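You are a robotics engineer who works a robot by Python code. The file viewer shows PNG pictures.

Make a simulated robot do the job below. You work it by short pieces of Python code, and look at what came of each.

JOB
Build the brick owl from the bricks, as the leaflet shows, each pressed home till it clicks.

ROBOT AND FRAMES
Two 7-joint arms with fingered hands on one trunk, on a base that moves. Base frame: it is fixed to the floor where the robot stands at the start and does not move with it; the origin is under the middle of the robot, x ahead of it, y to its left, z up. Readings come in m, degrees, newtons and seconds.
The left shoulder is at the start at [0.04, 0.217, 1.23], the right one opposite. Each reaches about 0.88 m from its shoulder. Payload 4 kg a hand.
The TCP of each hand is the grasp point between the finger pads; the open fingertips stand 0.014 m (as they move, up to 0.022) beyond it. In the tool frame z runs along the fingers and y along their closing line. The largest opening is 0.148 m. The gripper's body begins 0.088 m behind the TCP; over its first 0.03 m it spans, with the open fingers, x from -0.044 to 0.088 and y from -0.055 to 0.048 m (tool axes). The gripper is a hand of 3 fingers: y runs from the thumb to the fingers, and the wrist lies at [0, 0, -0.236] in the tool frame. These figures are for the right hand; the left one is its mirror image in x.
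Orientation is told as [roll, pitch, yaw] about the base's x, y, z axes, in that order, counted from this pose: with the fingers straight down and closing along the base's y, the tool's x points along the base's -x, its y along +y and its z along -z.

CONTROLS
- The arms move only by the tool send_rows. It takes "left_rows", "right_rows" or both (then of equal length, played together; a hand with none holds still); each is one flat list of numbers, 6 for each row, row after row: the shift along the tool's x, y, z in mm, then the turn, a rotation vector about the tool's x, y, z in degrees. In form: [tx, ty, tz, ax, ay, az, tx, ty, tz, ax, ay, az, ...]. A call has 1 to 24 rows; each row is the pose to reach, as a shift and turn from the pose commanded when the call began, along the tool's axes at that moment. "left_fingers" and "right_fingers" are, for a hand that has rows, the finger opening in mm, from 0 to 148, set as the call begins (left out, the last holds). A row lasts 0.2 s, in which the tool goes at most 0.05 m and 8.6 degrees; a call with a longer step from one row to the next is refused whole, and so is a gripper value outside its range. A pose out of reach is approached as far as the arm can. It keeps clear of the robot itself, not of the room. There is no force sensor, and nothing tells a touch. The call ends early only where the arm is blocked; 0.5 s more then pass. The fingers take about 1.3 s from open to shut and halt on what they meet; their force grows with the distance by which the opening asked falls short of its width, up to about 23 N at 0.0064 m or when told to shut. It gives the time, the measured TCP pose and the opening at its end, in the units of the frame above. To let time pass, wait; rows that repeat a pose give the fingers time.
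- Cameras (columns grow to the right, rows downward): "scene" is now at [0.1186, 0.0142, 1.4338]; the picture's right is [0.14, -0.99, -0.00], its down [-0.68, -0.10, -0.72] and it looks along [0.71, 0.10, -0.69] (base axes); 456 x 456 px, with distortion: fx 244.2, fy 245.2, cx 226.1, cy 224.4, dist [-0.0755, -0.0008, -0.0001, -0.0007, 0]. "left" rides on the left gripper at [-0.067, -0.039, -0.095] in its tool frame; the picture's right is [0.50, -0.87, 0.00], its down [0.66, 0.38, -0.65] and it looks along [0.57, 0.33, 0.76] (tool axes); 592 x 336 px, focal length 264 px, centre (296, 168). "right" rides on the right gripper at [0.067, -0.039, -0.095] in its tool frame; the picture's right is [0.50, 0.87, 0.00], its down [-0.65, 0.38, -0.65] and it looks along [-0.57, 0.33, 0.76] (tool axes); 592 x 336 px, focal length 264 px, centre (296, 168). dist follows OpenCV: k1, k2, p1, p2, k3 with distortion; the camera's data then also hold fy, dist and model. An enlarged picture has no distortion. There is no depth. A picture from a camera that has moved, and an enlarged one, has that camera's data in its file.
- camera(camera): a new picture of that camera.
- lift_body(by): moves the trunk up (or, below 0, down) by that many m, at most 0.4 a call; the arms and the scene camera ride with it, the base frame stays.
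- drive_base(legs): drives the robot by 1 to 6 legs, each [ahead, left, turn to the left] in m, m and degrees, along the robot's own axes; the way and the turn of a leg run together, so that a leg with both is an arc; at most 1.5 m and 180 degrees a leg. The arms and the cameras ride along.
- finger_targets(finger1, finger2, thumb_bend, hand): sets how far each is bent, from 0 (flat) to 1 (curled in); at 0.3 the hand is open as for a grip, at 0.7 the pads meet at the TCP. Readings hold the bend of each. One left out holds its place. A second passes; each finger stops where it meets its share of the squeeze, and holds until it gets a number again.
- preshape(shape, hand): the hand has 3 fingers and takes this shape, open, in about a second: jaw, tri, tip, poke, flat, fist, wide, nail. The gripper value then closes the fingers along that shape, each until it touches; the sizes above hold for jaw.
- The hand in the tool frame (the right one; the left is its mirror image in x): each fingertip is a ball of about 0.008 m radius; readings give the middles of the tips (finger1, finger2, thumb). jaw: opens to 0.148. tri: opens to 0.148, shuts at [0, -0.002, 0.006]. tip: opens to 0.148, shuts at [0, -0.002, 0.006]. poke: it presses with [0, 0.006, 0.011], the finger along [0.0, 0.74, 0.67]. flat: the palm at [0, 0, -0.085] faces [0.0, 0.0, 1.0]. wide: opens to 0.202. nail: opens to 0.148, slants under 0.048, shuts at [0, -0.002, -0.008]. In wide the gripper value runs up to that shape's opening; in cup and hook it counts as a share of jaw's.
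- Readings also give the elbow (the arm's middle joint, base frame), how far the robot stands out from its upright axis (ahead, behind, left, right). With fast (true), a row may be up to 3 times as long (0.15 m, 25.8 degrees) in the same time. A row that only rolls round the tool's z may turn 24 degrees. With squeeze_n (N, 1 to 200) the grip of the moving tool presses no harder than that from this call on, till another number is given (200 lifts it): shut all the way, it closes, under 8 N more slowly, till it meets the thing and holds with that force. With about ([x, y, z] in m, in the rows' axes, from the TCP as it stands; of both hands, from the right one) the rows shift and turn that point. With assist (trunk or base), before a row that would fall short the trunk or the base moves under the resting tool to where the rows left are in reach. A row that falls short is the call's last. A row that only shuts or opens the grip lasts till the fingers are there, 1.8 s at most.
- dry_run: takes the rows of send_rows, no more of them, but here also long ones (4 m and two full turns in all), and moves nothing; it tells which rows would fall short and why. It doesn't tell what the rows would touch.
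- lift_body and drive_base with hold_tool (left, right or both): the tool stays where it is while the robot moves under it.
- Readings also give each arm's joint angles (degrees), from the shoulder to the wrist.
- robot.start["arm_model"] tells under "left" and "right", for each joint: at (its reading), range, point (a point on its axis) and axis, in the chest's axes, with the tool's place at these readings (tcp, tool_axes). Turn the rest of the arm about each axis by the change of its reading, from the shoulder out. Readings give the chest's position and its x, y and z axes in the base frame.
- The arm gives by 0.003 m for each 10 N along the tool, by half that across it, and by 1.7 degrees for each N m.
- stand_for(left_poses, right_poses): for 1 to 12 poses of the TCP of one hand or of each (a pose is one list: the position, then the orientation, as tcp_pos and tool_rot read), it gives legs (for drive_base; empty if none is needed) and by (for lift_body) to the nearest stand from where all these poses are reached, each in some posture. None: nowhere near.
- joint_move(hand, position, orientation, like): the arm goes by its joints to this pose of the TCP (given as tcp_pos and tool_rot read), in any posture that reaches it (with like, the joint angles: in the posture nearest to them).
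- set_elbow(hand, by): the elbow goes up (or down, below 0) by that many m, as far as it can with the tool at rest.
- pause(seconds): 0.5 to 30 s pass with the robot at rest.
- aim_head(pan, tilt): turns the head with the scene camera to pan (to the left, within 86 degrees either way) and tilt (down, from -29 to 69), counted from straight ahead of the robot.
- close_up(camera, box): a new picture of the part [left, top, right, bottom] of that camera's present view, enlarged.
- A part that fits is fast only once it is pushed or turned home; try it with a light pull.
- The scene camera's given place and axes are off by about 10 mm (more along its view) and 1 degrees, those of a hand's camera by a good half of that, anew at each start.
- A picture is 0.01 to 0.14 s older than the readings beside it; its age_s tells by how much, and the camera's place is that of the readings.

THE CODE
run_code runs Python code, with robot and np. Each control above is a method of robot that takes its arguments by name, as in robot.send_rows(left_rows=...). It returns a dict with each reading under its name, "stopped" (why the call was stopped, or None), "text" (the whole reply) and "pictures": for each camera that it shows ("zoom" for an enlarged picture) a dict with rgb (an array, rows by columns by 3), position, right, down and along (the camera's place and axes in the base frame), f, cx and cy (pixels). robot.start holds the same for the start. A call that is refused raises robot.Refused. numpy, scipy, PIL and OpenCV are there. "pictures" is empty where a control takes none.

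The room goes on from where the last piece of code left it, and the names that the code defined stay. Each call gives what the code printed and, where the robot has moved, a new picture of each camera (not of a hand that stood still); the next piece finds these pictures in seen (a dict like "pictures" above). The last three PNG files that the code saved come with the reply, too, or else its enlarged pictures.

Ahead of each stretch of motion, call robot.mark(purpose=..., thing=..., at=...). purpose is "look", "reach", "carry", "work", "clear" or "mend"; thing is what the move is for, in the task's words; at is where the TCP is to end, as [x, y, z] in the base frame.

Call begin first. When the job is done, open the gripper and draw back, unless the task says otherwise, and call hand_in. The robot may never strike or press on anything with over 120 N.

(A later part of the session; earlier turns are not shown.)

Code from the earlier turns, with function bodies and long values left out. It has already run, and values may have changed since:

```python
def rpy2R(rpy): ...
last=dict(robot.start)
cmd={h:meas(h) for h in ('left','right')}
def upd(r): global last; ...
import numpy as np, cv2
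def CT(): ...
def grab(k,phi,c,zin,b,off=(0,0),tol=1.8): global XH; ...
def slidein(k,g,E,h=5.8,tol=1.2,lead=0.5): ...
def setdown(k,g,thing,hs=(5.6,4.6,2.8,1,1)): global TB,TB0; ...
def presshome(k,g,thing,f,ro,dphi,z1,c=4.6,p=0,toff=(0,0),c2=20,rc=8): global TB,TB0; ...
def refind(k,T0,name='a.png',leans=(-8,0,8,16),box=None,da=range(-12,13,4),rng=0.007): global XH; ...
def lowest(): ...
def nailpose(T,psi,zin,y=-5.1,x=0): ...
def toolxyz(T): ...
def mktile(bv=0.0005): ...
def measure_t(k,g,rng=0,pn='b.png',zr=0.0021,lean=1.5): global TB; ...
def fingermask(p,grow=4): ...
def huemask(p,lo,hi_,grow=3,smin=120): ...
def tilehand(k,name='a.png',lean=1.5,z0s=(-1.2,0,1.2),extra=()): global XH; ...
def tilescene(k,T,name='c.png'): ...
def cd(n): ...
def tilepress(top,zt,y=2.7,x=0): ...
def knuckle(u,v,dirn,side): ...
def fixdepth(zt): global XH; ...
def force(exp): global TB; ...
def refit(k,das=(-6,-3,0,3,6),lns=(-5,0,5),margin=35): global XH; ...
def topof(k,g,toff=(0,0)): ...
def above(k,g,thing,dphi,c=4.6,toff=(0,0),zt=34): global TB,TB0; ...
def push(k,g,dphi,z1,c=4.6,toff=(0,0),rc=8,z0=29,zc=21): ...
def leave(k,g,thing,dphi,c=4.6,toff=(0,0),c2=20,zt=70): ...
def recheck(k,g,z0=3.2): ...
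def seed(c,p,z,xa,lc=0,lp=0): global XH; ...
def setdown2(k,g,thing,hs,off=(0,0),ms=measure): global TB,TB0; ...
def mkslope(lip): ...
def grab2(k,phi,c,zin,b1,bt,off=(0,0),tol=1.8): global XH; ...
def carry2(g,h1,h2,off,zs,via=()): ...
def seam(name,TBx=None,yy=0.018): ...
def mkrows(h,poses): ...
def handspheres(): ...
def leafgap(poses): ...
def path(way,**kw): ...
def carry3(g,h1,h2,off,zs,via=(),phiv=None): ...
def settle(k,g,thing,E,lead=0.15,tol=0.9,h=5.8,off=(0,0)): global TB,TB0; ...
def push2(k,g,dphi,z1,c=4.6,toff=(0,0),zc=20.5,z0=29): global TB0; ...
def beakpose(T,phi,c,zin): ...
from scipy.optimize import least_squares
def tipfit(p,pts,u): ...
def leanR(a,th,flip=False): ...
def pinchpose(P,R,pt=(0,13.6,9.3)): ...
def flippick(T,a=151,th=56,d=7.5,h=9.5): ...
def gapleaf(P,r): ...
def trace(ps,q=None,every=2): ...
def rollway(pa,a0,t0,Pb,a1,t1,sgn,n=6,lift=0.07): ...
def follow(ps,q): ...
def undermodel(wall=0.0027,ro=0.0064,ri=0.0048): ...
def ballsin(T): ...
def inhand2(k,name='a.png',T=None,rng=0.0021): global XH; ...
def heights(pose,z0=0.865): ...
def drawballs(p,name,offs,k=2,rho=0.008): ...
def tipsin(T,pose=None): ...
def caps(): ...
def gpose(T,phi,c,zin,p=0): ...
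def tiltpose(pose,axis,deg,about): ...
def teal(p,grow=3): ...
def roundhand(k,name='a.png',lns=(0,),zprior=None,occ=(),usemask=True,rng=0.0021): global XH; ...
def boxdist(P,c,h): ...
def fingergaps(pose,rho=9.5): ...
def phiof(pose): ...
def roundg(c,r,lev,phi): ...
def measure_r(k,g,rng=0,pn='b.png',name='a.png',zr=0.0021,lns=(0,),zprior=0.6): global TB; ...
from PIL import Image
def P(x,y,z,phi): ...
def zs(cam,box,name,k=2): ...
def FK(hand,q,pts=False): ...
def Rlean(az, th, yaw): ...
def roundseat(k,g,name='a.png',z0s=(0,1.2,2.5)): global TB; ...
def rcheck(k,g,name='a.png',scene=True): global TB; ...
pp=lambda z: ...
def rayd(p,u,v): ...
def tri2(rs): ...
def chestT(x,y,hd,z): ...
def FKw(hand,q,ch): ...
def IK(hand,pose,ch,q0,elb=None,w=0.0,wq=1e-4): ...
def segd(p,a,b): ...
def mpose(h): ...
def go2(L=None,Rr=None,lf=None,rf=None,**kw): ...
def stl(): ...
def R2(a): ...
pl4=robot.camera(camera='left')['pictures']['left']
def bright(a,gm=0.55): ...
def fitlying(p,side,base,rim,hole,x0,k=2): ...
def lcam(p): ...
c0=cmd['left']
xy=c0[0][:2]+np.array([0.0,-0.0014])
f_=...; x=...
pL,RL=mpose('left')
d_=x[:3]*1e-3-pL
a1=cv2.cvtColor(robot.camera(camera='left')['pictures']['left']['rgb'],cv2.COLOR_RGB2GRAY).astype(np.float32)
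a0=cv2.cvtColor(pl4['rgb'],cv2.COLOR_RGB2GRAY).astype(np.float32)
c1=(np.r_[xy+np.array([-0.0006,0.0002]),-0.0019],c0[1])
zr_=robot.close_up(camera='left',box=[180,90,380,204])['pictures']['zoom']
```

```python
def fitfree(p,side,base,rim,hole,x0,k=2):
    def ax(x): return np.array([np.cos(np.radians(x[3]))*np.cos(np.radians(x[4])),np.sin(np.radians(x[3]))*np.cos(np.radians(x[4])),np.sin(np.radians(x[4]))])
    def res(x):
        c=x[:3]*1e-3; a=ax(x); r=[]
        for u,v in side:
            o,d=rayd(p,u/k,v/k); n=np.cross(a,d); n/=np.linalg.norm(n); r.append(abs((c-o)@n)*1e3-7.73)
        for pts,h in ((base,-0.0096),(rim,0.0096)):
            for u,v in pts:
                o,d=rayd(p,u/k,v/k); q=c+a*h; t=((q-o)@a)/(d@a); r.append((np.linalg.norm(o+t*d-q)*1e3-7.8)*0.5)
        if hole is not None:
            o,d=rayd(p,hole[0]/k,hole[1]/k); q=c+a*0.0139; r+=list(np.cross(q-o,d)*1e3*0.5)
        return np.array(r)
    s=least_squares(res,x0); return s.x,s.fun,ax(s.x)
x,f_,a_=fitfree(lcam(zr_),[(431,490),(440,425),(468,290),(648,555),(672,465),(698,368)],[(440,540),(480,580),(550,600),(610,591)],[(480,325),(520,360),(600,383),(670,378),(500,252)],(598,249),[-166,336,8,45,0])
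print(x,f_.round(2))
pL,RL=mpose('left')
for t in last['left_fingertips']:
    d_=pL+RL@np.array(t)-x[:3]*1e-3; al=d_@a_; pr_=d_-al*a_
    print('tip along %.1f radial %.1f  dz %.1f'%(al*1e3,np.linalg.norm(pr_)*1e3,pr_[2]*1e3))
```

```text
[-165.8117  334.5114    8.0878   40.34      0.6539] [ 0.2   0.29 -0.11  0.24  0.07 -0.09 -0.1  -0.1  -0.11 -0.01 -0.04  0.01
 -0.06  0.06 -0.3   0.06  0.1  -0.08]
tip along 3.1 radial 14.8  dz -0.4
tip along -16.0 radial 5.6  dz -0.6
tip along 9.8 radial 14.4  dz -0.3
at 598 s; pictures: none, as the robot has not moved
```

```python
robot.mark(purpose='mend',thing='dropped black round brick, back to the mat',at=[0.72,0.12,0.866])
zA=zr_['rgb'].copy()
go2([(np.r_[c1[0][:2],zz],c1[1]) for zz in (0.003,0.010,0.018,0.026,0.026)]); stl(); print(last['left_fingertips'])
zr_=robot.close_up(camera='left',box=[180,90,380,204])['pictures']['zoom']
Image.fromarray(bright(zr_['rgb'])).resize((1184,672),Image.BICUBIC).save('a.png')
```

```text
L [-0.1655  0.3321  0.0265] [-0.1, 0.0, 83.2] err [0.2 0.1 0.5] w 0.0138 q [-27.2, 23.7, -13.0, 49.5, -144.7, 25.2, -89.7] E [-0.1657, 0.2477, 0.5277]
R [0.3793, 0.4826, 0.7664] E [0.4644, 0.2562, 1.1499] base [0.1893, 0.1454, 60.1] trunk [-0.012, 0.494] t 599.7
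[[-0.0118, 0.0069, -0.0082], [0.0109, 0.0064, -0.0091], [-0.0005, -0.0154, -0.0102]]
at 600 s; pictures: scene, left, a.png
```

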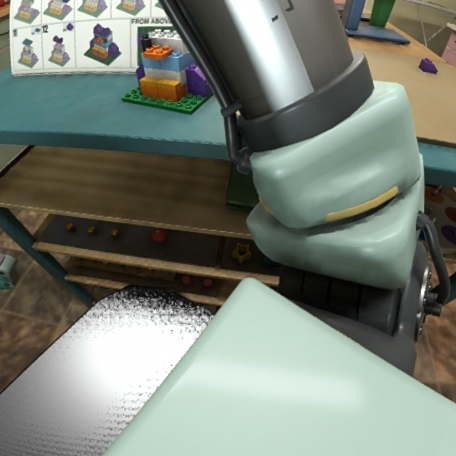

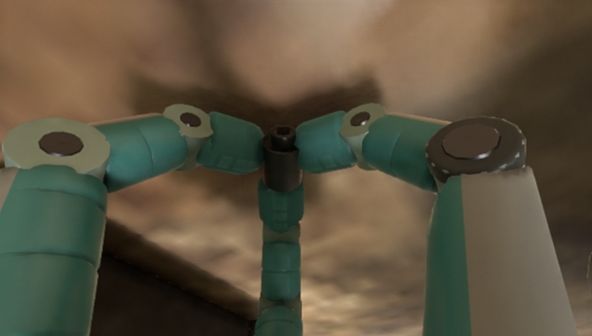

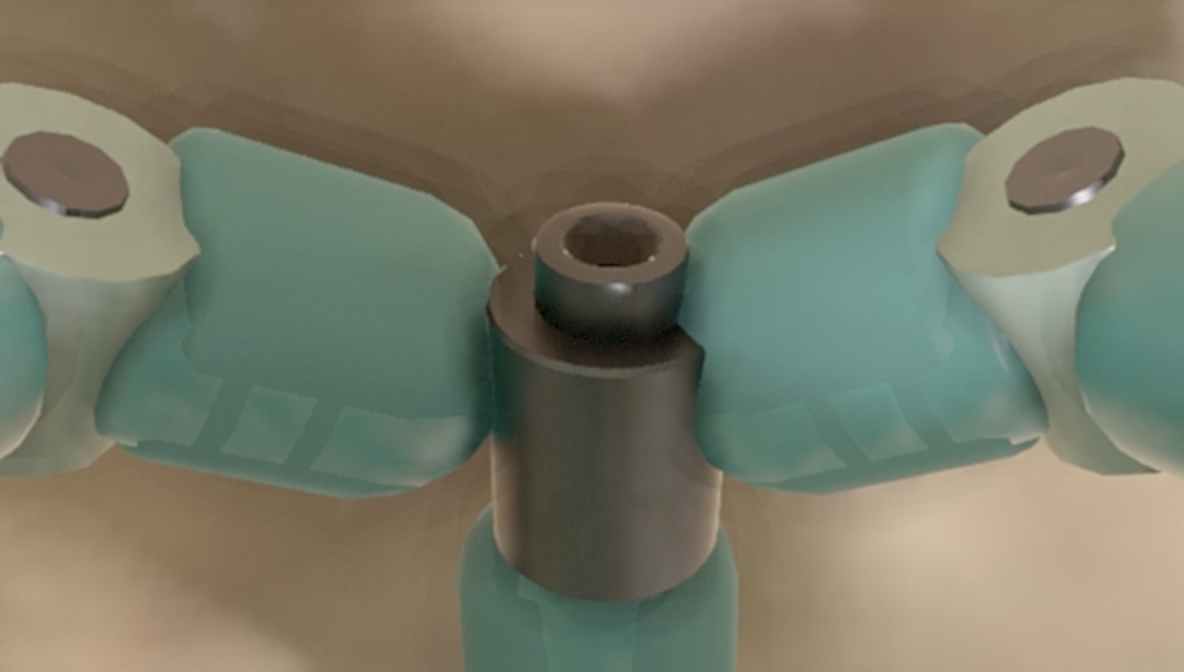

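```python
x,f_,a_=fitfree(lcam(zr_),[(494,525),(492,440),(489,320),(720,525),(721,490)],[(505,560),(550,590),(610,601),(670,590),(710,555)],[(500,335),(545,363),(610,376),(670,368),(500,272)],(611,240),[-166,336,34,55,0])
print(x,f_.round(2))
pL,RL=mpose('left')
for t in last['left_fingertips']:
    d_=pL+RL@np.array(t)-x[:3]*1e-3; al=d_@a_; pr_=d_-al*a_
    print('tip along %.1f radial %.1f  dz %.1f'%(al*1e3,np.linalg.norm(pr_)*1e3,pr_[2]*1e3))
zA=zr_['rgb'].copy()
upd(robot.pause(seconds=2)); stl(); print(last['left_fingertips'])
def lshift(name='a.png'):
    z=robot.close_up(camera='left',box=[180,90,380,204])['pictures']['zoom']
    a0=cv2.cvtColor(zA,cv2.COLOR_RGB2GRAY).astype(np.float32); a1=cv2.cvtColor(z['rgb'],cv2.COLOR_RGB2GRAY).astype(np.float32)
    for nm,(u,v,w,h) in dict(stud=(305,135,40,35),foot=(303,280,55,25),capL=(35,88,25,25),capR=(532,85,30,25)).items():
        t=a0[v-h:v+h,u-w:u+w]; m=cv2.matchTemplate(a1[v-h-10:v+h+10,u-w-10:u+w+10],t,cv2.TM_CCOEFF_NORMED); j,i=np.unravel_index(m.argmax(),m.shape); print(nm,i-10,j-10,round(float(m.max()),2),end='; ')
    print('(8 px = 1 mm)')
    Image.fromarray(bright(z['rgb'],0.7)).resize((1184,672),Image.BICUBIC).save(name)
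    return z
lshift()
```

```text
[-161.1061  334.1703   37.5027   50.0743    0.6927] [ 0.14  0.04 -0.07  0.15 -0.    0.07 -0.06 -0.09 -0.   -0.02  0.04  0.
  0.01 -0.04 -0.15  0.02  0.1  -0.06]
tip along 1.7 radial 14.6  dz -2.8
tip along -17.1 radial 2.2  dz -1.7
tip along 4.4 radial 10.6  dz -0.8
L [-0.1651  0.3319  0.0264] [-0.2, 0.0, 83.2] err [ 0.6 -0.1  0.4] w 0.0133 q [-27.1, 23.7, -13.0, 49.5, -144.7, 25.2, -89.7] E [-0.1657, 0.2477, 0.5277]
R [0.3793, 0.4826, 0.7663] E [0.4644, 0.2562, 1.1499] base [0.1893, 0.1454, 60.1] trunk [-0.012, 0.494] t 601.7
[[-0.0117, 0.0066, -0.0088], [0.0098, 0.005, -0.0092], [0.0001, -0.0152, -0.0072]]
stud 0 -1 0.96; foot 2 -3 0.98; capL 2 2 0.98; capR 0 0 1.0; (8 px = 1 mm)
at 602 s; pictures: scene, a.png
```

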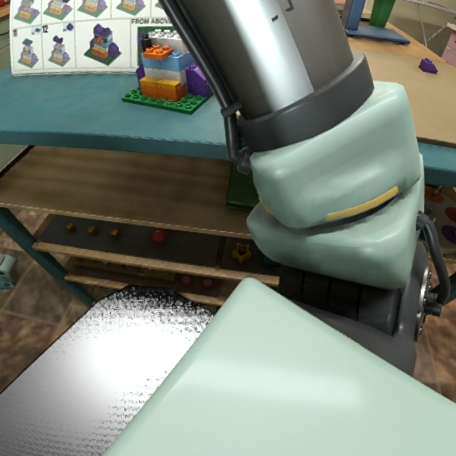

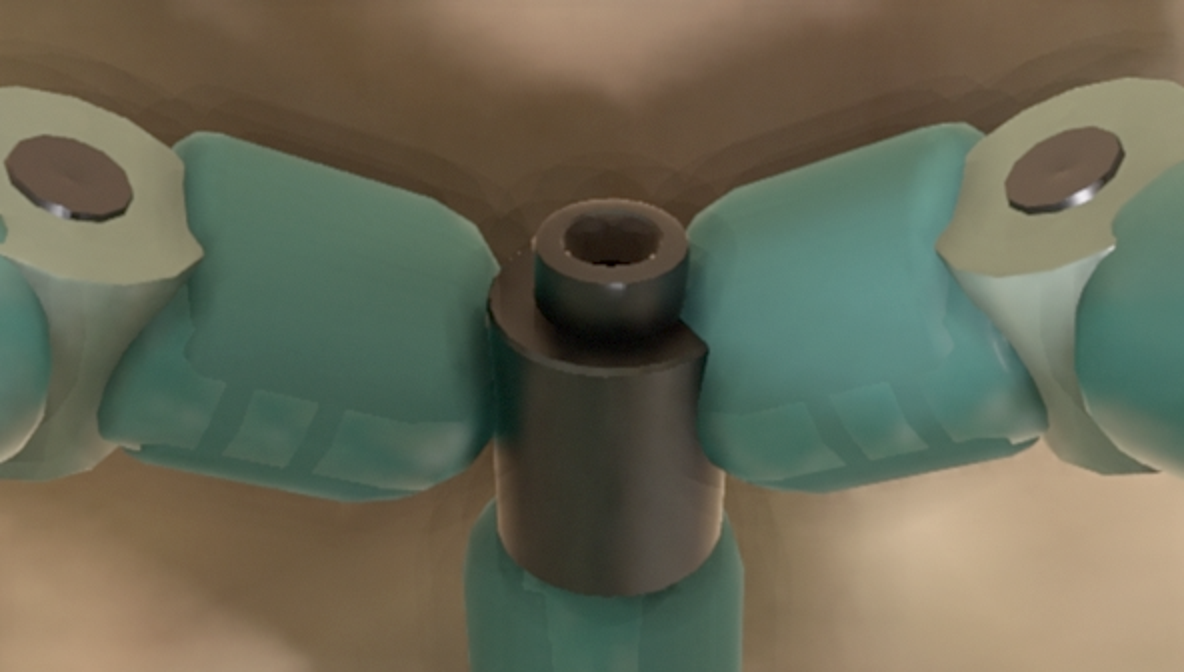

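```python
zA=lshift()['rgb'].copy()
go2([cmd['left']],squeeze_n=2.5); stl()
zA=lshift()['rgb'].copy()
upd(robot.lift_body(by=0.03)); cmd['left']=(cmd['left'][0]+[0,0,0.03],cmd['left'][1]); stl(); print(last['left_fingertips'])
lshift()
```

```text
stud 0 -1 0.96; foot 2 -3 0.98; capL 2 2 0.98; capR 0 0 1.0; (8 px = 1 mm)
L [-0.1651  0.3319  0.0264] [-0.2, 0.0, 83.2] err [ 0.6 -0.1  0.4] w 0.0133 q [-27.1, 23.7, -13.0, 49.5, -144.7, 25.2, -89.7] E [-0.1657, 0.2477, 0.5277]
R [0.3793, 0.4826, 0.7663] E [0.4644, 0.2562, 1.1499] base [0.1893, 0.1454, 60.1] trunk [-0.012, 0.494] t 602.0
stud 0 -1 0.98; foot 0 -1 0.99; capL 0 0 1.0; capR 0 0 1.0; (8 px = 1 mm)
L [-0.1652  0.3332  0.0549] [-0.2, 0.0, 83.2] err [ 0.5  1.2 -1.1] w 0.0126 q [-27.6, 23.9, -13.0, 50.6, -145.7, 25.6, -88.6] E [-0.1673, 0.2463, 0.5553]
R [0.3792, 0.4835, 0.7937] E [0.4645, 0.2608, 1.1778] base [0.1893, 0.1454, 60.1] trunk [-0.042, 0.464] t 603.1
[[-0.0122, 0.0073, -0.0088], [0.0098, 0.005, -0.0092], [0.0001, -0.0152, -0.0072]]
stud -1 -7 0.91; foot -1 -3 0.93; capL -2 -3 0.97; capR 0 -1 0.99; (8 px = 1 mm)
at 603 s; pictures: scene, right, left, a.png
```

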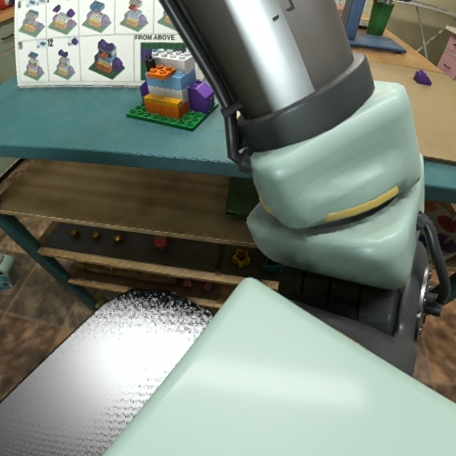

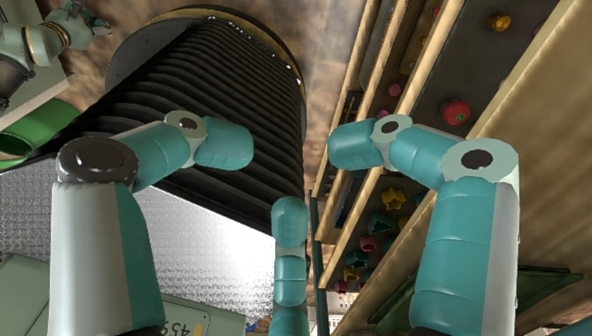

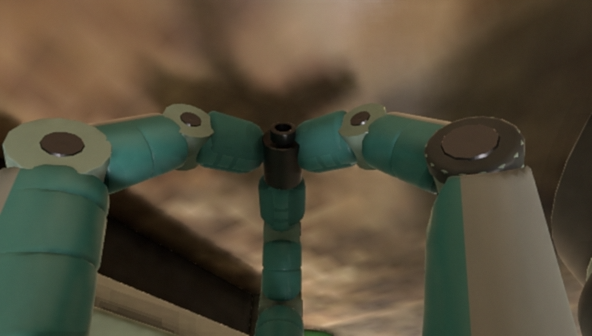

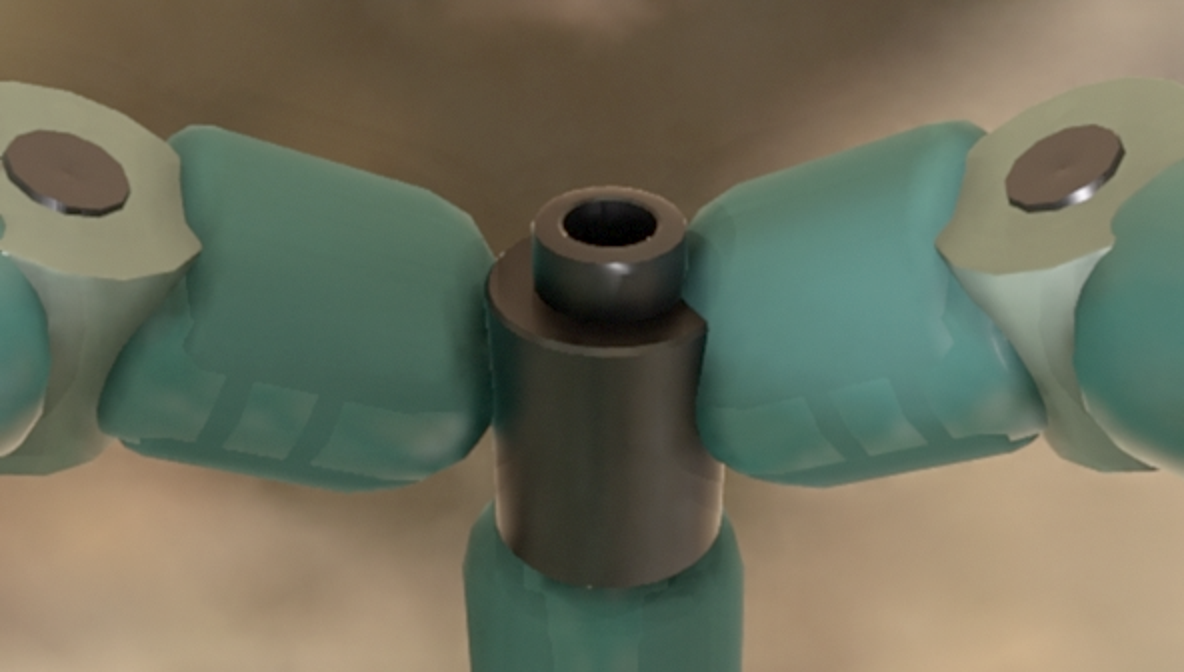

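```python
zr_=lshift(); zA=zr_['rgb'].copy()
x,f_,a_=fitfree(lcam(zr_),[(496,515),(492,420),(486,300),(722,515),(722,480)],[(507,548),(550,577),(610,588),(670,577),(712,543)],[(497,315),(545,343),(610,355),(670,347),(500,255)],(610,222),[-166,336,64,55,0])
print(x,f_.round(2))
upd(robot.pause(seconds=2)); stl(); print(last['left_fingertips'])
lshift()
```

```text
stud -1 -7 0.92; foot -1 -3 0.93; capL -2 -3 0.97; capR 0 -1 0.99; (8 px = 1 mm)
[-160.5678  333.4433   64.5507   51.0381   -0.7116] [ 0.12  0.04  0.01  0.15 -0.02  0.05 -0.05 -0.08 -0.02 -0.02  0.02 -0.04
  0.01 -0.01 -0.16 -0.02  0.07 -0.02]
L [-0.1654  0.3333  0.0553] [-0.2, 0.0, 83.2] err [ 0.3  1.3 -0.7] w 0.0126 q [-27.7, 23.9, -13.0, 50.8, -145.8, 25.7, -88.5] E [-0.1694, 0.2449, 0.5593]
R [0.3796, 0.483, 0.7941] E [0.466, 0.2572, 1.1766] base [0.1893, 0.1454, 60.1] trunk [-0.042, 0.464] t 605.1
[[-0.0122, 0.0073, -0.0088], [0.0098, 0.005, -0.0092], [0.0001, -0.0152, -0.0072]]
stud 0 0 0.99; foot -1 1 0.97; capL 0 0 1.0; capR 0 0 0.99; (8 px = 1 mm)
at 605 s; pictures: scene, a.png
```

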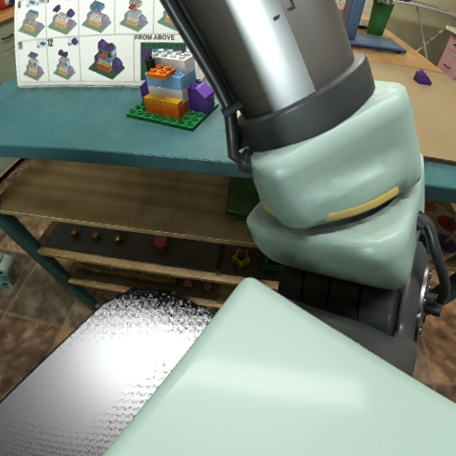

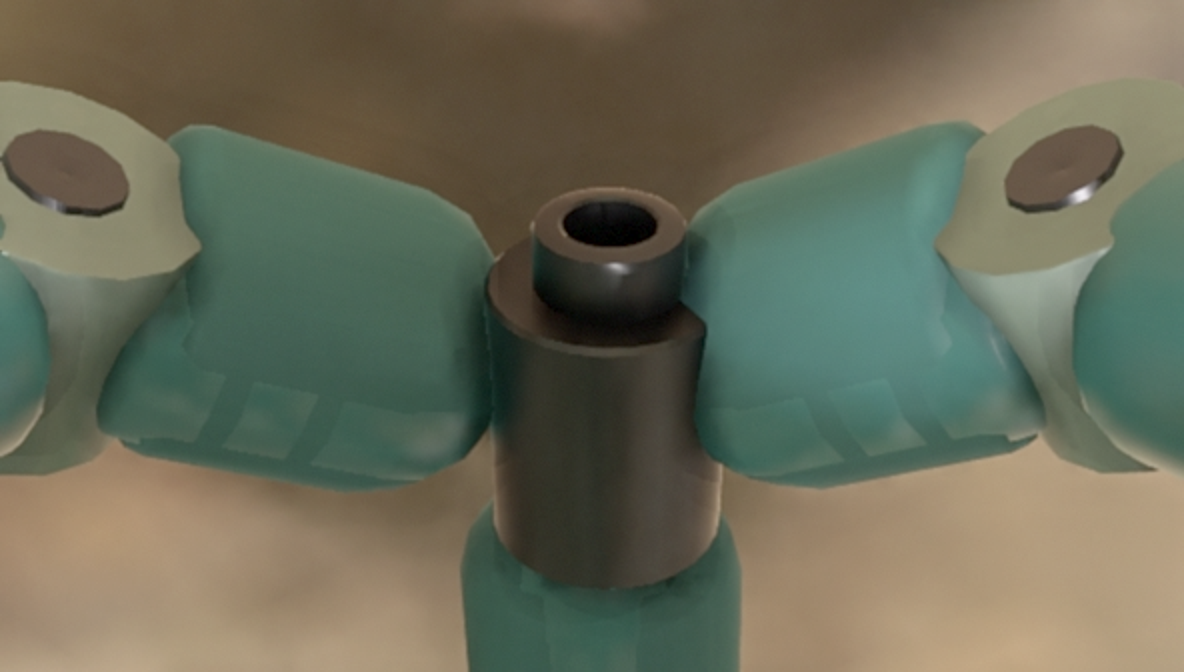

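```python
upd(robot.lift_body(by=0.355)); cmd['left']=mpose('left'); cmd['right']=mpose('right'); stl()
lshift()
cd('leanR'); cd('pinchpose')
print(leanR(90,60).round(2))
ch52=chestT(0.2204,0.0489,52.1,1.225)
Pp=np.array([0.745,-0.045,0.8725])
q0=[99,38,-105,98,-113,94,-65]
for az in (30,45,60,75,90,105,120):
    out=[]
    q=None
    best=None
    for qi in ([99,80,-105,110,-113,94,-65],[99,80,-105,110,-113,60,60],[120,90,-120,110,-60,60,100],[99,80,-105,110,-150,60,-150]):
        pz=pinchpose(Pp,leanR(az,-8))
        W=Pp-leanR(az,-8)[:,2]*0.24
        q,e,Pj=IK('right',pz,ch52,qi,np.array([0.6,-0.35,1.28]),w=0.15)
        if e<1e-3 and (best is None or abs(q[6])<abs(best[6])): best=q
    if best is None: print(az,'none'); continue
    q=best; s=''
    for th in (-8,15,40,62):
        q,e,Pj=IK('right',pinchpose(Pp,leanR(az,th)),ch52,q,np.array([0.6,-0.35,1.28]),w=0.15)
        s+=' | %d %s e%.3f'%(th,np.round(q).astype(int).tolist(),e)
    print(az,'phi',round(phiof(pinchpose(Pp,leanR(az,0)))),s,Pj[3].round(2))
```

```text
L [-0.1653  0.3327  0.4111] [-0.2, 0.0, 83.2] err [0. 0. 0.] w 0.011 q [-27.6, 23.8, -13.0, 50.3, -145.3, 25.4, -89.0] E [-0.168, 0.2446, 0.9127]
R [0.3801, 0.4829, 1.1499] E [0.4674, 0.2555, 1.5344] base [0.1893, 0.1454, 60.1] trunk [-0.397, 0.109] t 610.1
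stud -10 3 0.66; foot -6 -4 0.6; capL 10 7 0.7; capR -10 7 0.85; (8 px = 1 mm)
leanR (a, th, flip=False) : np .radians a call1 ->a; np .radians th call1 ->th; np .array np .cos a call1 np .sin a call1 0 list3 call1 ->h; np .array list0 (0, 0, 1.0) list_extend call1 ->Z; np .sin th call1 h * np .cos th call1 Z * + unary_negative ->z; np .cos th call1 h * np .sin th call1 Z * - ->y; flip to_bool pop_jump_if_false y unary_negative ->y; np .c_ np .cross y, z call2 y, z tuple3 [] return_value 

pinchpose (P, R, pt=(0, 13.6, 9.3)) : np .array P float call2 R np .array pt call1 @ 0.001 * - R tuple2 return_value 

[[-1.    0.   -0.  ]
 [ 0.    0.5  -0.87]
 [ 0.   -0.87 -0.5 ]]
30 phi 150  | -8 [69, 103, -101, 135, 82, -72, 82] e0.000 | 15 [72, 92, -96, 118, 119, -94, 75] e0.000 | 40 [69, 78, -94, 93, 150, -122, 77] e0.000 | 62 [82, 67, -121, 79, 164, -127, 70] e0.012 [ 0.77 -0.13  1.19]
45 phi 165  | -8 [70, 104, -102, 134, -134, 69, -156] e0.000 | 15 [-10, 94, -17, 119, -118, 91, -172] e0.000 | 40 [-59, 120, 12, 106, -90, 82, -172] e0.014 | 62 [-66, 128, 13, 102, -84, 89, -172] e0.036 [ 0.78 -0.06  1.29]
60 phi 180  | -8 [110, 111, -129, 132, -136, 86, 172] e0.000 | 15 [124, 91, -147, 121, -128, 101, 172] e0.000 | 40 [78, 73, -106, 103, -130, 128, 157] e0.000 | 62 [70, 60, -103, 83, -154, 164, 123] e0.000 [ 0.77 -0.09  1.15]
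75 phi -165  | -8 [70, 105, -101, 129, -124, 65, 167] e0.000 | 15 [74, 90, -98, 124, -132, 102, 161] e0.000 | 40 [70, 73, -96, 109, -145, 137, 145] e0.000 | 62 [72, 58, -108, 92, -161, 164, 121] e0.000 [ 0.77 -0.07  1.15]
90 phi -150  | -8 [70, 105, -100, 127, -120, 66, 148] e0.000 | 15 [73, 90, -98, 126, -137, 103, 149] e0.000 | 40 [68, 72, -95, 116, -157, 142, 135] e0.000 | 62 [76, 57, -115, 102, -164, 160, 123] e0.000 [ 0.78 -0.06  1.16]
105 phi -135  | -8 [70, 104, -100, 124, -116, 67, 129] e0.000 | 15 [72, 90, -98, 129, -142, 103, 137] e0.000 | 40 [72, 72, -102, 124, -164, 141, 129] e0.000 | 62 [81, 54, -125, 112, -164, 153, 130] e0.000 [ 0.78 -0.04  1.17]
120 phi -120  | -8 [72, 103, -100, 122, -114, 70, 111] e0.000 | 15 [72, 91, -99, 131, -145, 101, 125] e0.000 | 40 [88, 70, -125, 131, -164, 131, 133] e0.000 | 62 [86, 49, -138, 122, -164, 144, 139] e0.000 [ 0.78 -0.02  1.19]
at 610 s; pictures: scene, right, left, a.png
```

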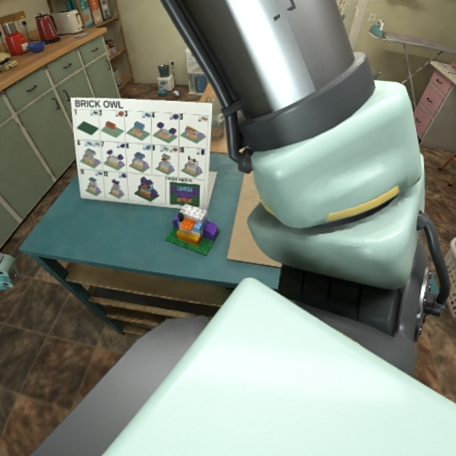

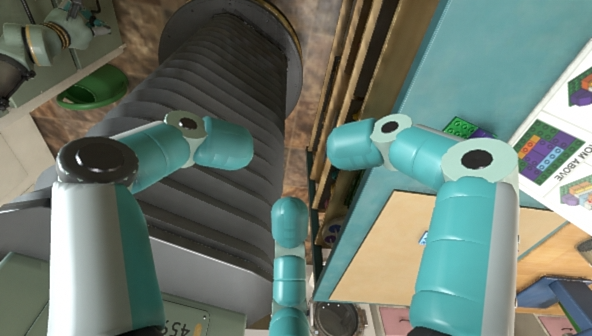

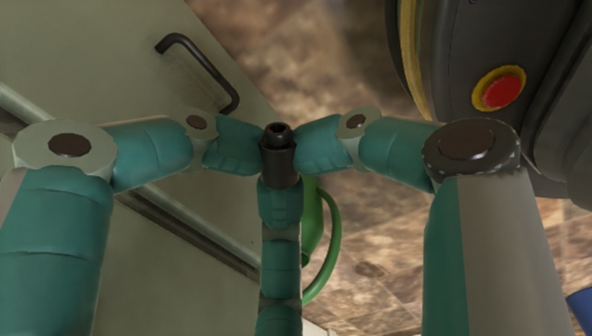

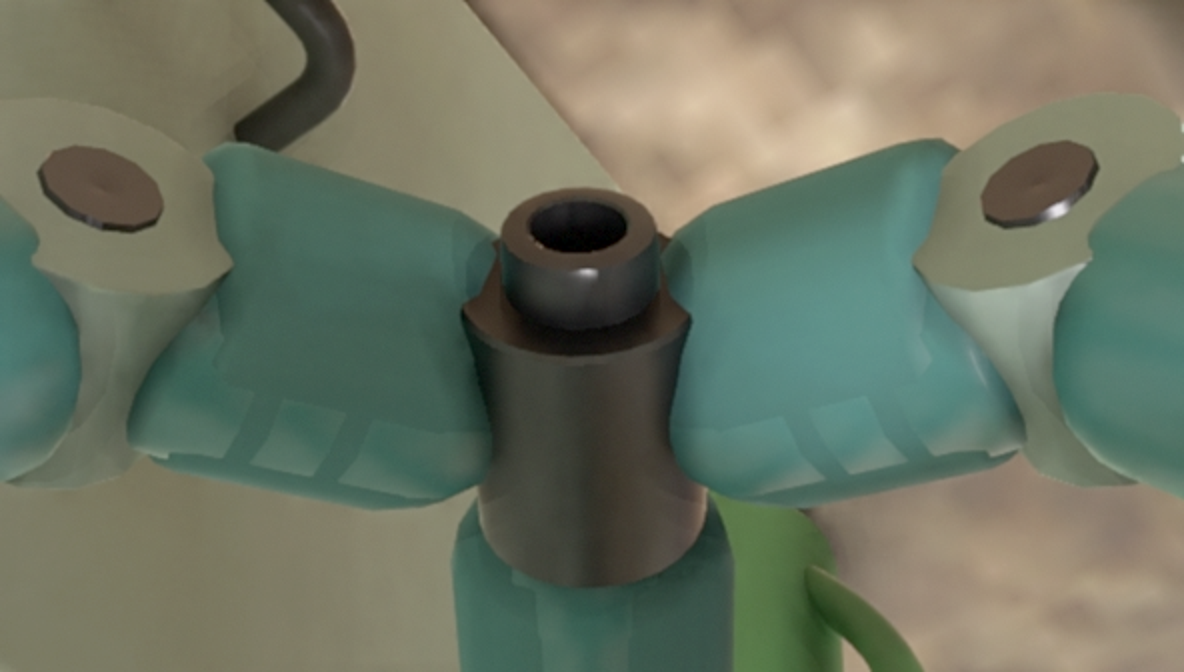

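```python
print(last['left_fingertips'],last['left_bend'],last['left_gripper_width'],[round(np.hypot(*t[:2])*1e3,1) for t in last['left_fingertips']])
zr_=lshift(); zA=zr_['rgb'].copy()
x,f_,a_=fitfree(lcam(zr_),[(478,510),(463,314),(707,505),(691,319)],[(490,545),(530,575),(590,586),(650,576),(695,540)],[(470,322),(510,347),(575,357),(640,349),(685,325)],(578,224),[-161,334,421,55,0])
pL,RL=mpose('left')
print(x,f_.round(2),'in tool',(RL.T@(x[:3]*1e-3-pL)*1e3).round(1))
for t in last['left_fingertips']:
    d_=pL+RL@np.array(t)-x[:3]*1e-3; al=d_@a_; pr_=d_-al*a_
    print('tip along %.1f radial %.1f  dz %.1f'%(al*1e3,np.linalg.norm(pr_)*1e3,pr_[2]*1e3))
zs('right',[60,0,150,51],'b.png')
```

```text
[[-0.0108, 0.0057, -0.0091], [0.0087, 0.0049, -0.0101], [-0.0004, -0.0123, -0.0091]] [0.73, 0.74, 0.6] 0.011 [np.float64(12.2), np.float64(10.0), np.float64(12.3)]
stud -10 3 0.66; foot -6 -4 0.6; capL 10 7 0.7; capR -10 7 0.85; (8 px = 1 mm)
[-164.2689  333.5829  417.5995   53.7433   -1.441 ] [ 0.36 -0.24  0.44 -0.58  0.02 -0.09 -0.1   0.04  0.05 -0.08 -0.05 -0.01
  0.15  0.17  0.04 -0.13  0.04] in tool [-1.  -0.9 -6.5]
tip along 5.2 radial 11.0  dz 2.7
tip along -11.4 radial 3.3  dz 3.3
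tip along 5.0 radial 10.5  dz 2.8
at 610 s; pictures: a.png, b.png
```

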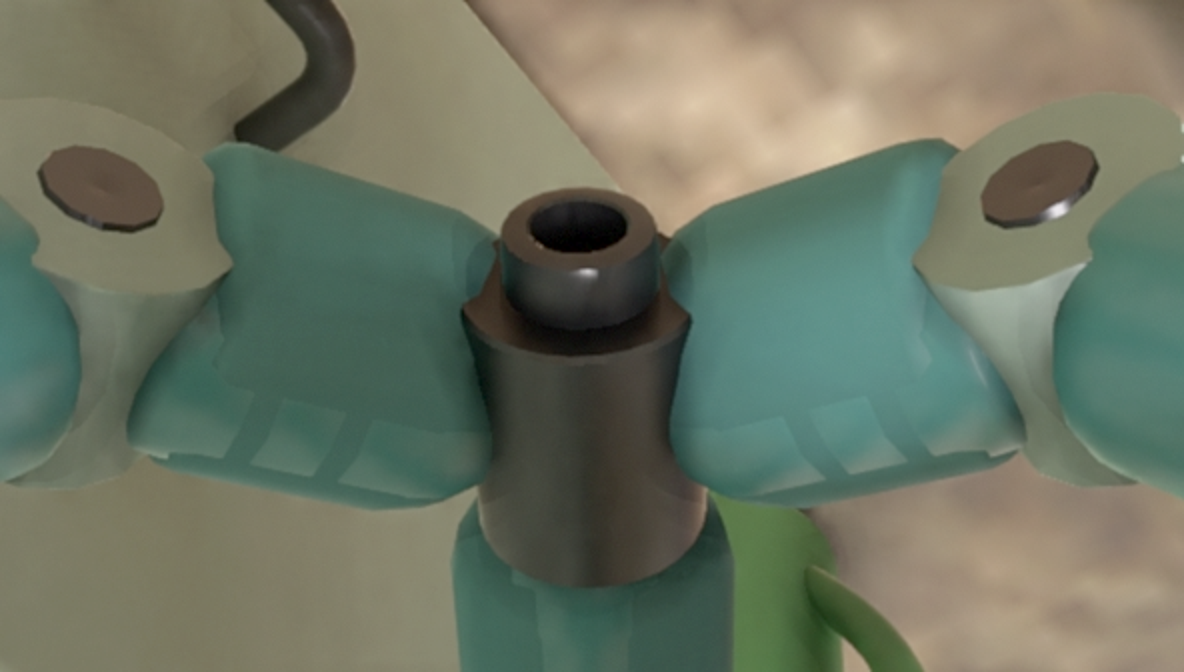

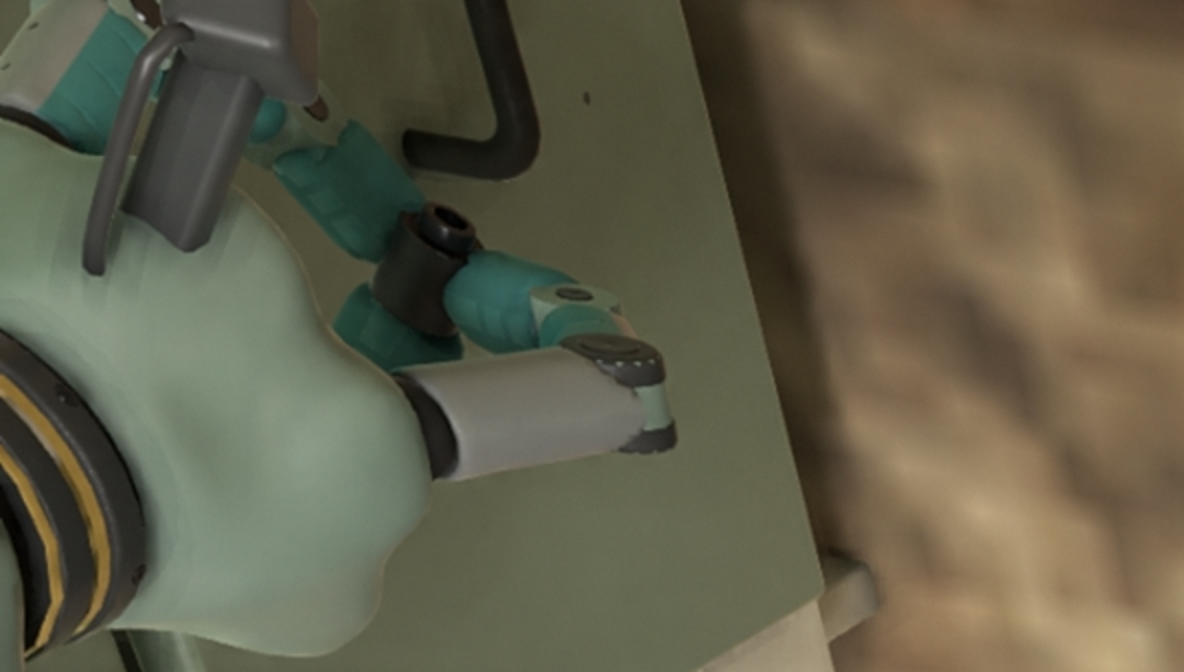

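```python
zq=robot.close_up(camera='left',box=[200,110,360,201])['pictures']['zoom']
Image.fromarray(bright(zq['rgb'],0.6)).resize((1480,840),Image.BICUBIC).save('a.png')
zq2=robot.close_up(camera='right',box=[70,5,120,34])['pictures']['zoom']
Image.fromarray(bright(zq2['rgb'],0.6)).resize((1184,672),Image.BICUBIC).save('b.png')
print(zq2['position'],zq2['along'])
```

```text
[0.3697 0.5596 1.2447] [ 0.0784 -0.6494 -0.7563]
at 610 s; pictures: a.png, b.png
```

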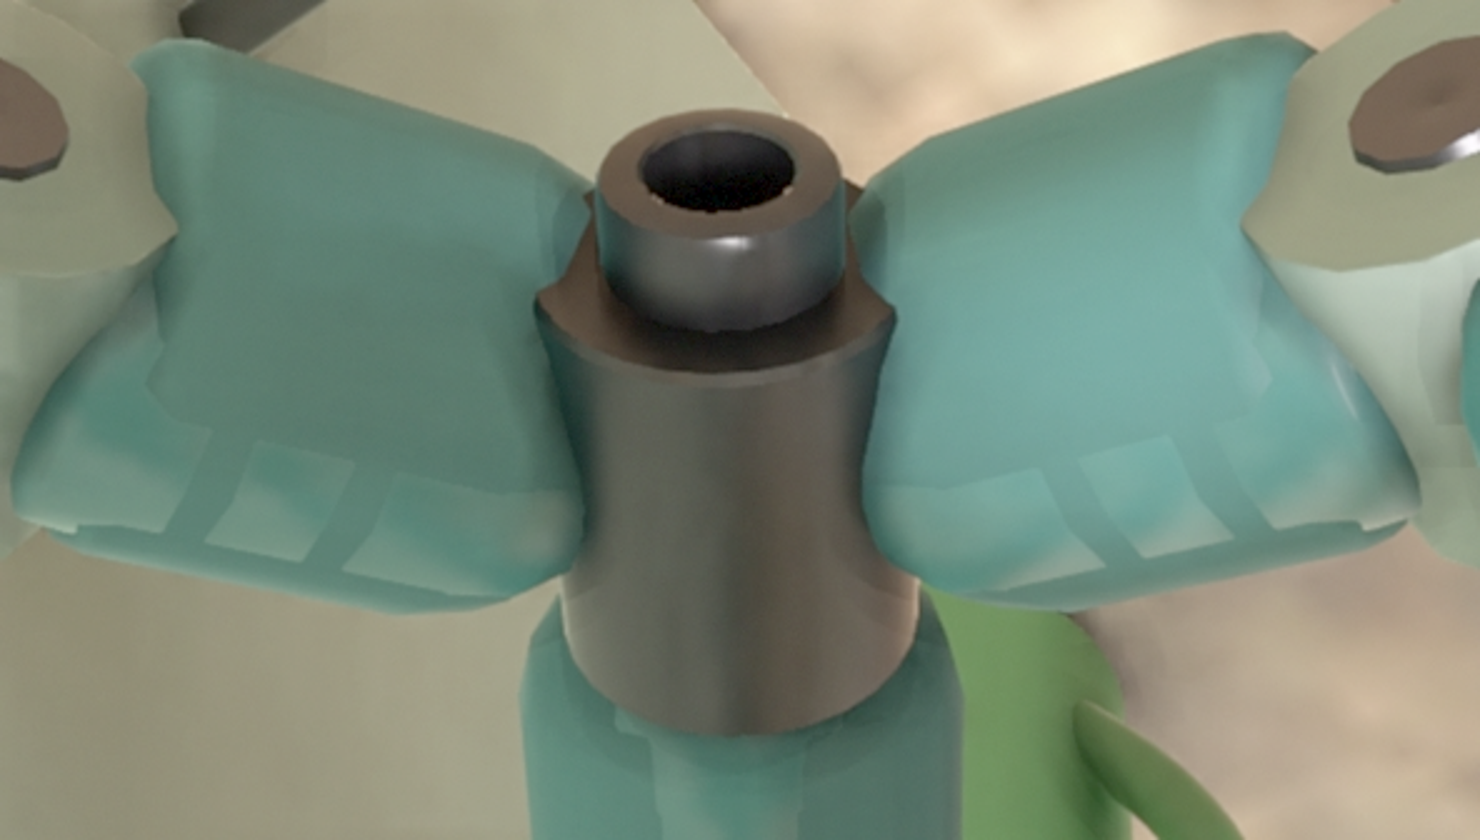

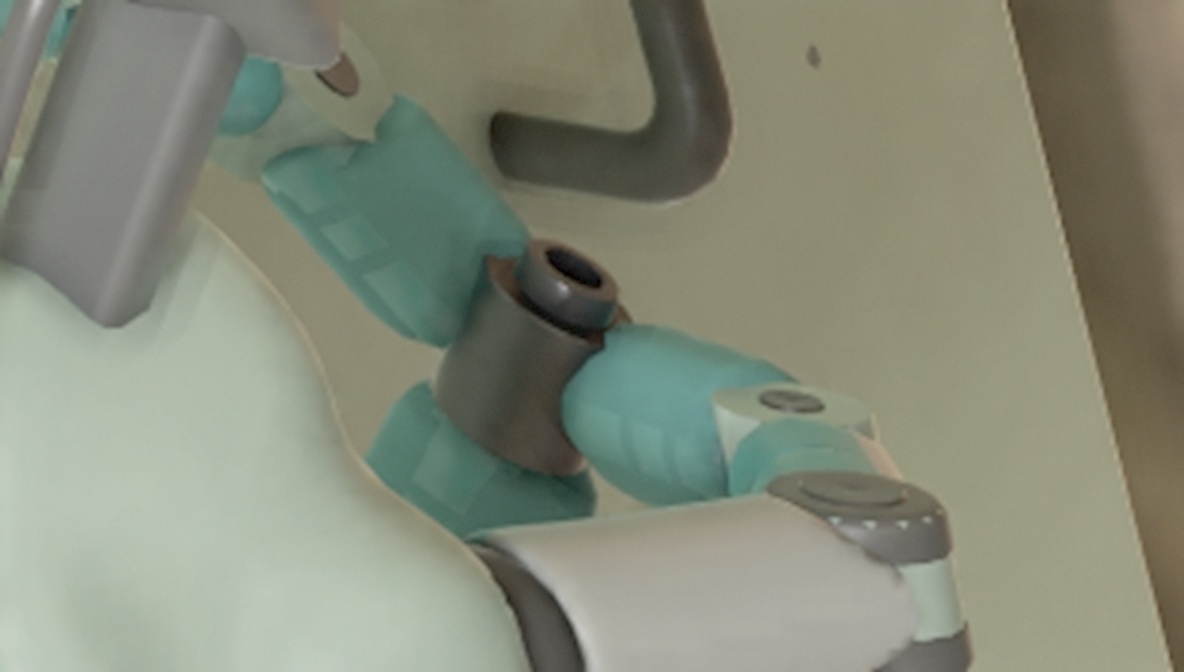

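```python
for Pp in (np.array([0.745,-0.045,0.8725]),):
  for az in (-60,-80,-100,-120,-140,-160):
    best=None
    for qi in ([99,80,-105,110,-113,94,-65],[99,80,-105,110,-113,60,60]):
        q,e,Pj=IK('right',pinchpose(Pp,leanR(az,-8)),ch52,qi,np.array([0.6,-0.35,1.28]),w=0.15)
        if e<1e-3 and (best is None or abs(q[6])<abs(best[6])): best=q
    if best is None: print(az,'none'); continue
    q=best; s=''
    for th in (-8,15,40,62):
        q,e,Pj=IK('right',pinchpose(Pp,leanR(az,th)),ch52,q,np.array([0.6,-0.35,1.28]),w=0.15)
        s+=' | %d %s e%.3f'%(th,np.round(q).astype(int).tolist(),e)
    print(az,'phi',round(phiof(pinchpose(Pp,leanR(az,0)))),s,Pj[3].round(2),Pj[5].round(2))
for S1 in ([0.235,0.04,8],[0.235,0.04,15],[0.24,0.02,15]):
    ch=chestT(*S1,1.225)
    for yw in (90,):
        q,e,Pj=IK('left',(np.array([0.745,-0.045,0.866]),rpy2R([0,0,yw])),ch,[90,20,-90,80,-120,90,0],np.array([0.55,0.25,1.25]),w=0.15)
        print(S1,yw,q.round(),round(e,4),Pj[3].round(2),np.linalg.norm(Pj[5]-Pj[1]).round(3))
```

```text
-60 phi 60  | -8 [86, 92, -112, 131, -139, 93, -52] e0.000 | 15 [75, 103, -103, 122, -106, 66, -72] e0.000 | 40 [76, 105, -112, 104, -61, 59, -116] e0.000 | 62 [94, 100, -141, 84, -35, 79, -154] e0.000 [ 0.67 -0.31  1.2 ] [ 0.85 -0.23  1.  ]
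-80 phi 40  | -8 [89, 90, -114, 128, -135, 94, -36] e0.000 | 15 [74, 105, -103, 125, -112, 60, -46] e0.000 | 40 [73, 111, -113, 113, -56, 38, -96] e0.000 | 62 [81, 108, -133, 97, -13, 56, -151] e0.000 [ 0.64 -0.34  1.22] [ 0.78 -0.25  1.  ]
-100 phi 20  | -8 [90, 90, -114, 125, -131, 94, -19] e0.000 | 15 [74, 106, -104, 128, -120, 58, -18] e0.000 | 40 [70, 115, -116, 123, -71, 16, -58] e0.000 | 62 [79, 114, -136, 111, 18, 35, -163] e0.000 [ 0.6  -0.37  1.23] [ 0.71 -0.25  1.  ]
-120 phi 0  | -8 [89, 91, -112, 122, -127, 92, -3] e0.000 | 15 [74, 106, -105, 132, -131, 60, 9] e0.000 | 40 [73, 116, -121, 133, -164, 19, 46] e0.000 | 62 [71, 112, -140, 124, -82, -40, -16] e0.000 [ 0.61 -0.36  1.24] [ 0.64 -0.23  1.  ]
-140 phi -20  | -8 [88, 92, -111, 119, -123, 91, 13] e0.000 | 15 [75, 105, -106, 135, -141, 66, 34] e0.000 | 40 [113, 132, -138, 141, -164, 59, 24] e0.000 | 62 [114, 147, -144, 134, -164, 23, 25] e0.005 [ 0.42 -0.39  1.08] [ 0.6  -0.19  1.01]
-160 phi -40  | -8 [84, 94, -107, 118, -120, 88, 30] e0.000 | 15 [76, 102, -107, 137, -148, 75, 56] e0.000 | 40 [129, 145, -135, 143, -164, 81, 14] e0.013 | 62 [118, 147, -139, 138, -164, 43, 27] e0.024 [ 0.43 -0.38  1.07] [ 0.61 -0.17  1.04]
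[0.235, 0.04, 8] 90 [  88.  -18. -117.   55.  -99.   80.   39.] 0.0 [0.6  0.17 1.2 ] 0.6
[0.235, 0.04, 15] 90 [  74.  -23.  -90.   48. -136.  100.   25.] 0.004 [0.56 0.18 1.14] 0.614
[0.24, 0.02, 15] 90 [  85.  -23. -114.   50. -103.   84.   33.] 0.0 [0.58 0.16 1.19] 0.609
at 610 s; pictures: none, as the robot has not moved
```

```python
go2([cmd['left']],lf=7.5); stl(); print(last['left_fingertips'])
lshift()
```

```text
L [-0.1654  0.3328  0.4113] [-0.2, 0.0, 83.2] err [-0.1  0.1  0.2] w 0.0105 q [-27.6, 23.9, -12.9, 50.4, -145.4, 25.5, -89.0] E [-0.168, 0.2446, 0.9127]
R [0.3802, 0.4832, 1.1502] E [0.4674, 0.2555, 1.5344] base [0.1893, 0.1454, 60.1] trunk [-0.397, 0.109] t 610.5
[[-0.0096, 0.0066, -0.0096], [0.0099, 0.0055, -0.0087], [0.0001, -0.0134, -0.0089]]
stud 1 -2 0.99; foot 0 -3 0.97; capL 2 3 0.99; capR 0 -1 0.99; (8 px = 1 mm)
at 611 s; pictures: scene, a.png
```

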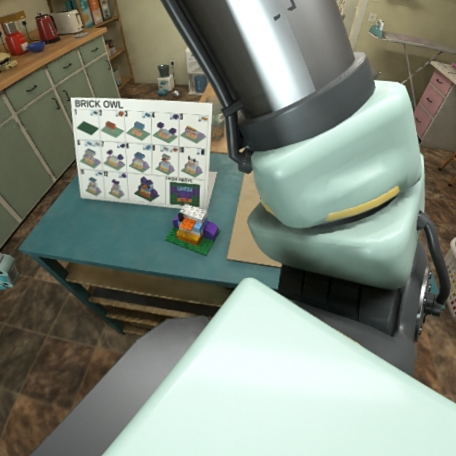

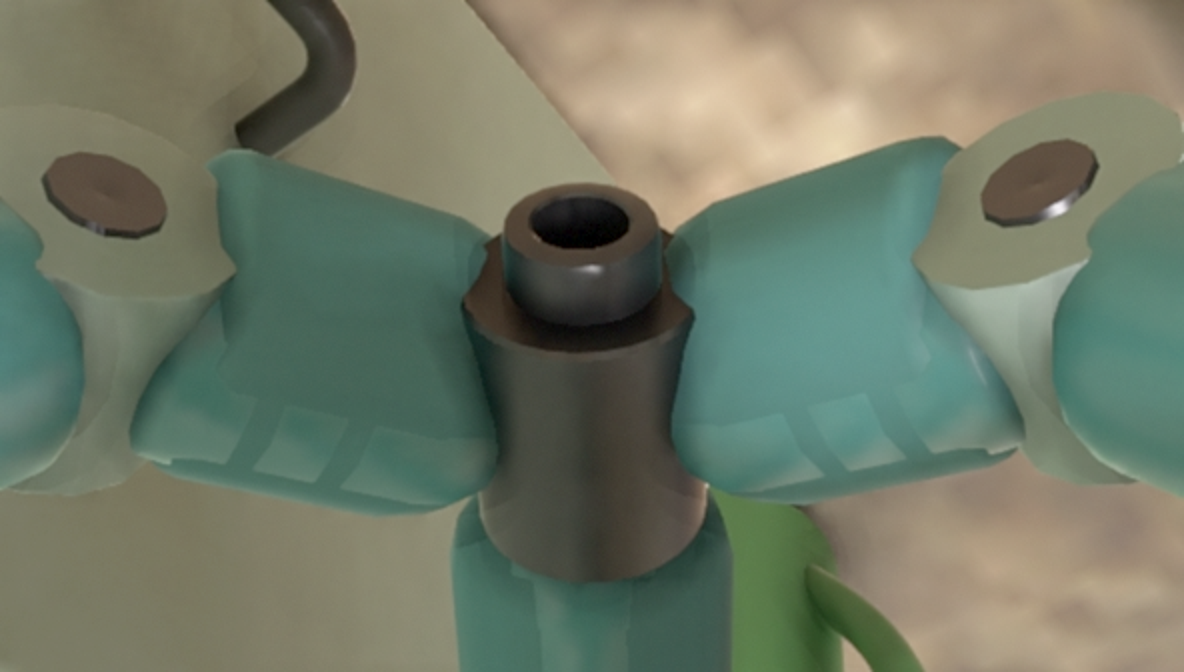

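```python
zA=lshift()['rgb'].copy()
def legto(x,y,h):
    bx,by,bh=last['robot x, y, heading']; th=h-bh; t=np.radians(th)
    f=1 if abs(t)<1e-3 else (t/2)/np.sin(t/2)
    l=R2(-bh-th/2)@np.array([x-bx,y-by])*f
    return [float(l[0]),float(l[1]),float(th)]
lg=legto(0.228,0.04,8); print(lg)
r=upd(robot.drive_base(legs=[lg])); print(r['stopped'])
cmd['left']=mpose('left'); cmd['right']=mpose('right'); stl(); print(last['left_fingertips'])
lshift()
```

```text
stud 1 -2 0.99; foot 0 -3 0.97; capL 2 3 0.99; capR 0 -1 0.99; (8 px = 1 mm)
[-0.027901699352934083, -0.11284566151974627, -52.1]
None
L [0.1551 0.4335 0.4102] [-0.2, 0.0, 31.3] err [0. 0. 0.] w 0.0096 q [-27.7, 23.9, -12.9, 50.5, -145.4, 25.6, -89.0] E [0.0837, 0.3783, 0.9109]
R [0.6089, 0.0981, 1.1495] E [0.4896, -0.1068, 1.5308] base [0.2273, 0.0354, 8.2] trunk [-0.396, 0.11] t 613.4
[[-0.0108, 0.0058, -0.008], [0.0078, 0.0043, -0.0088], [0.0007, -0.013, -0.0087]]
stud -4 -10 0.91; foot -10 4 0.69; capL -2 -7 0.86; capR -7 3 0.92; (8 px = 1 mm)
at 613 s; pictures: scene, right, left, a.png
```

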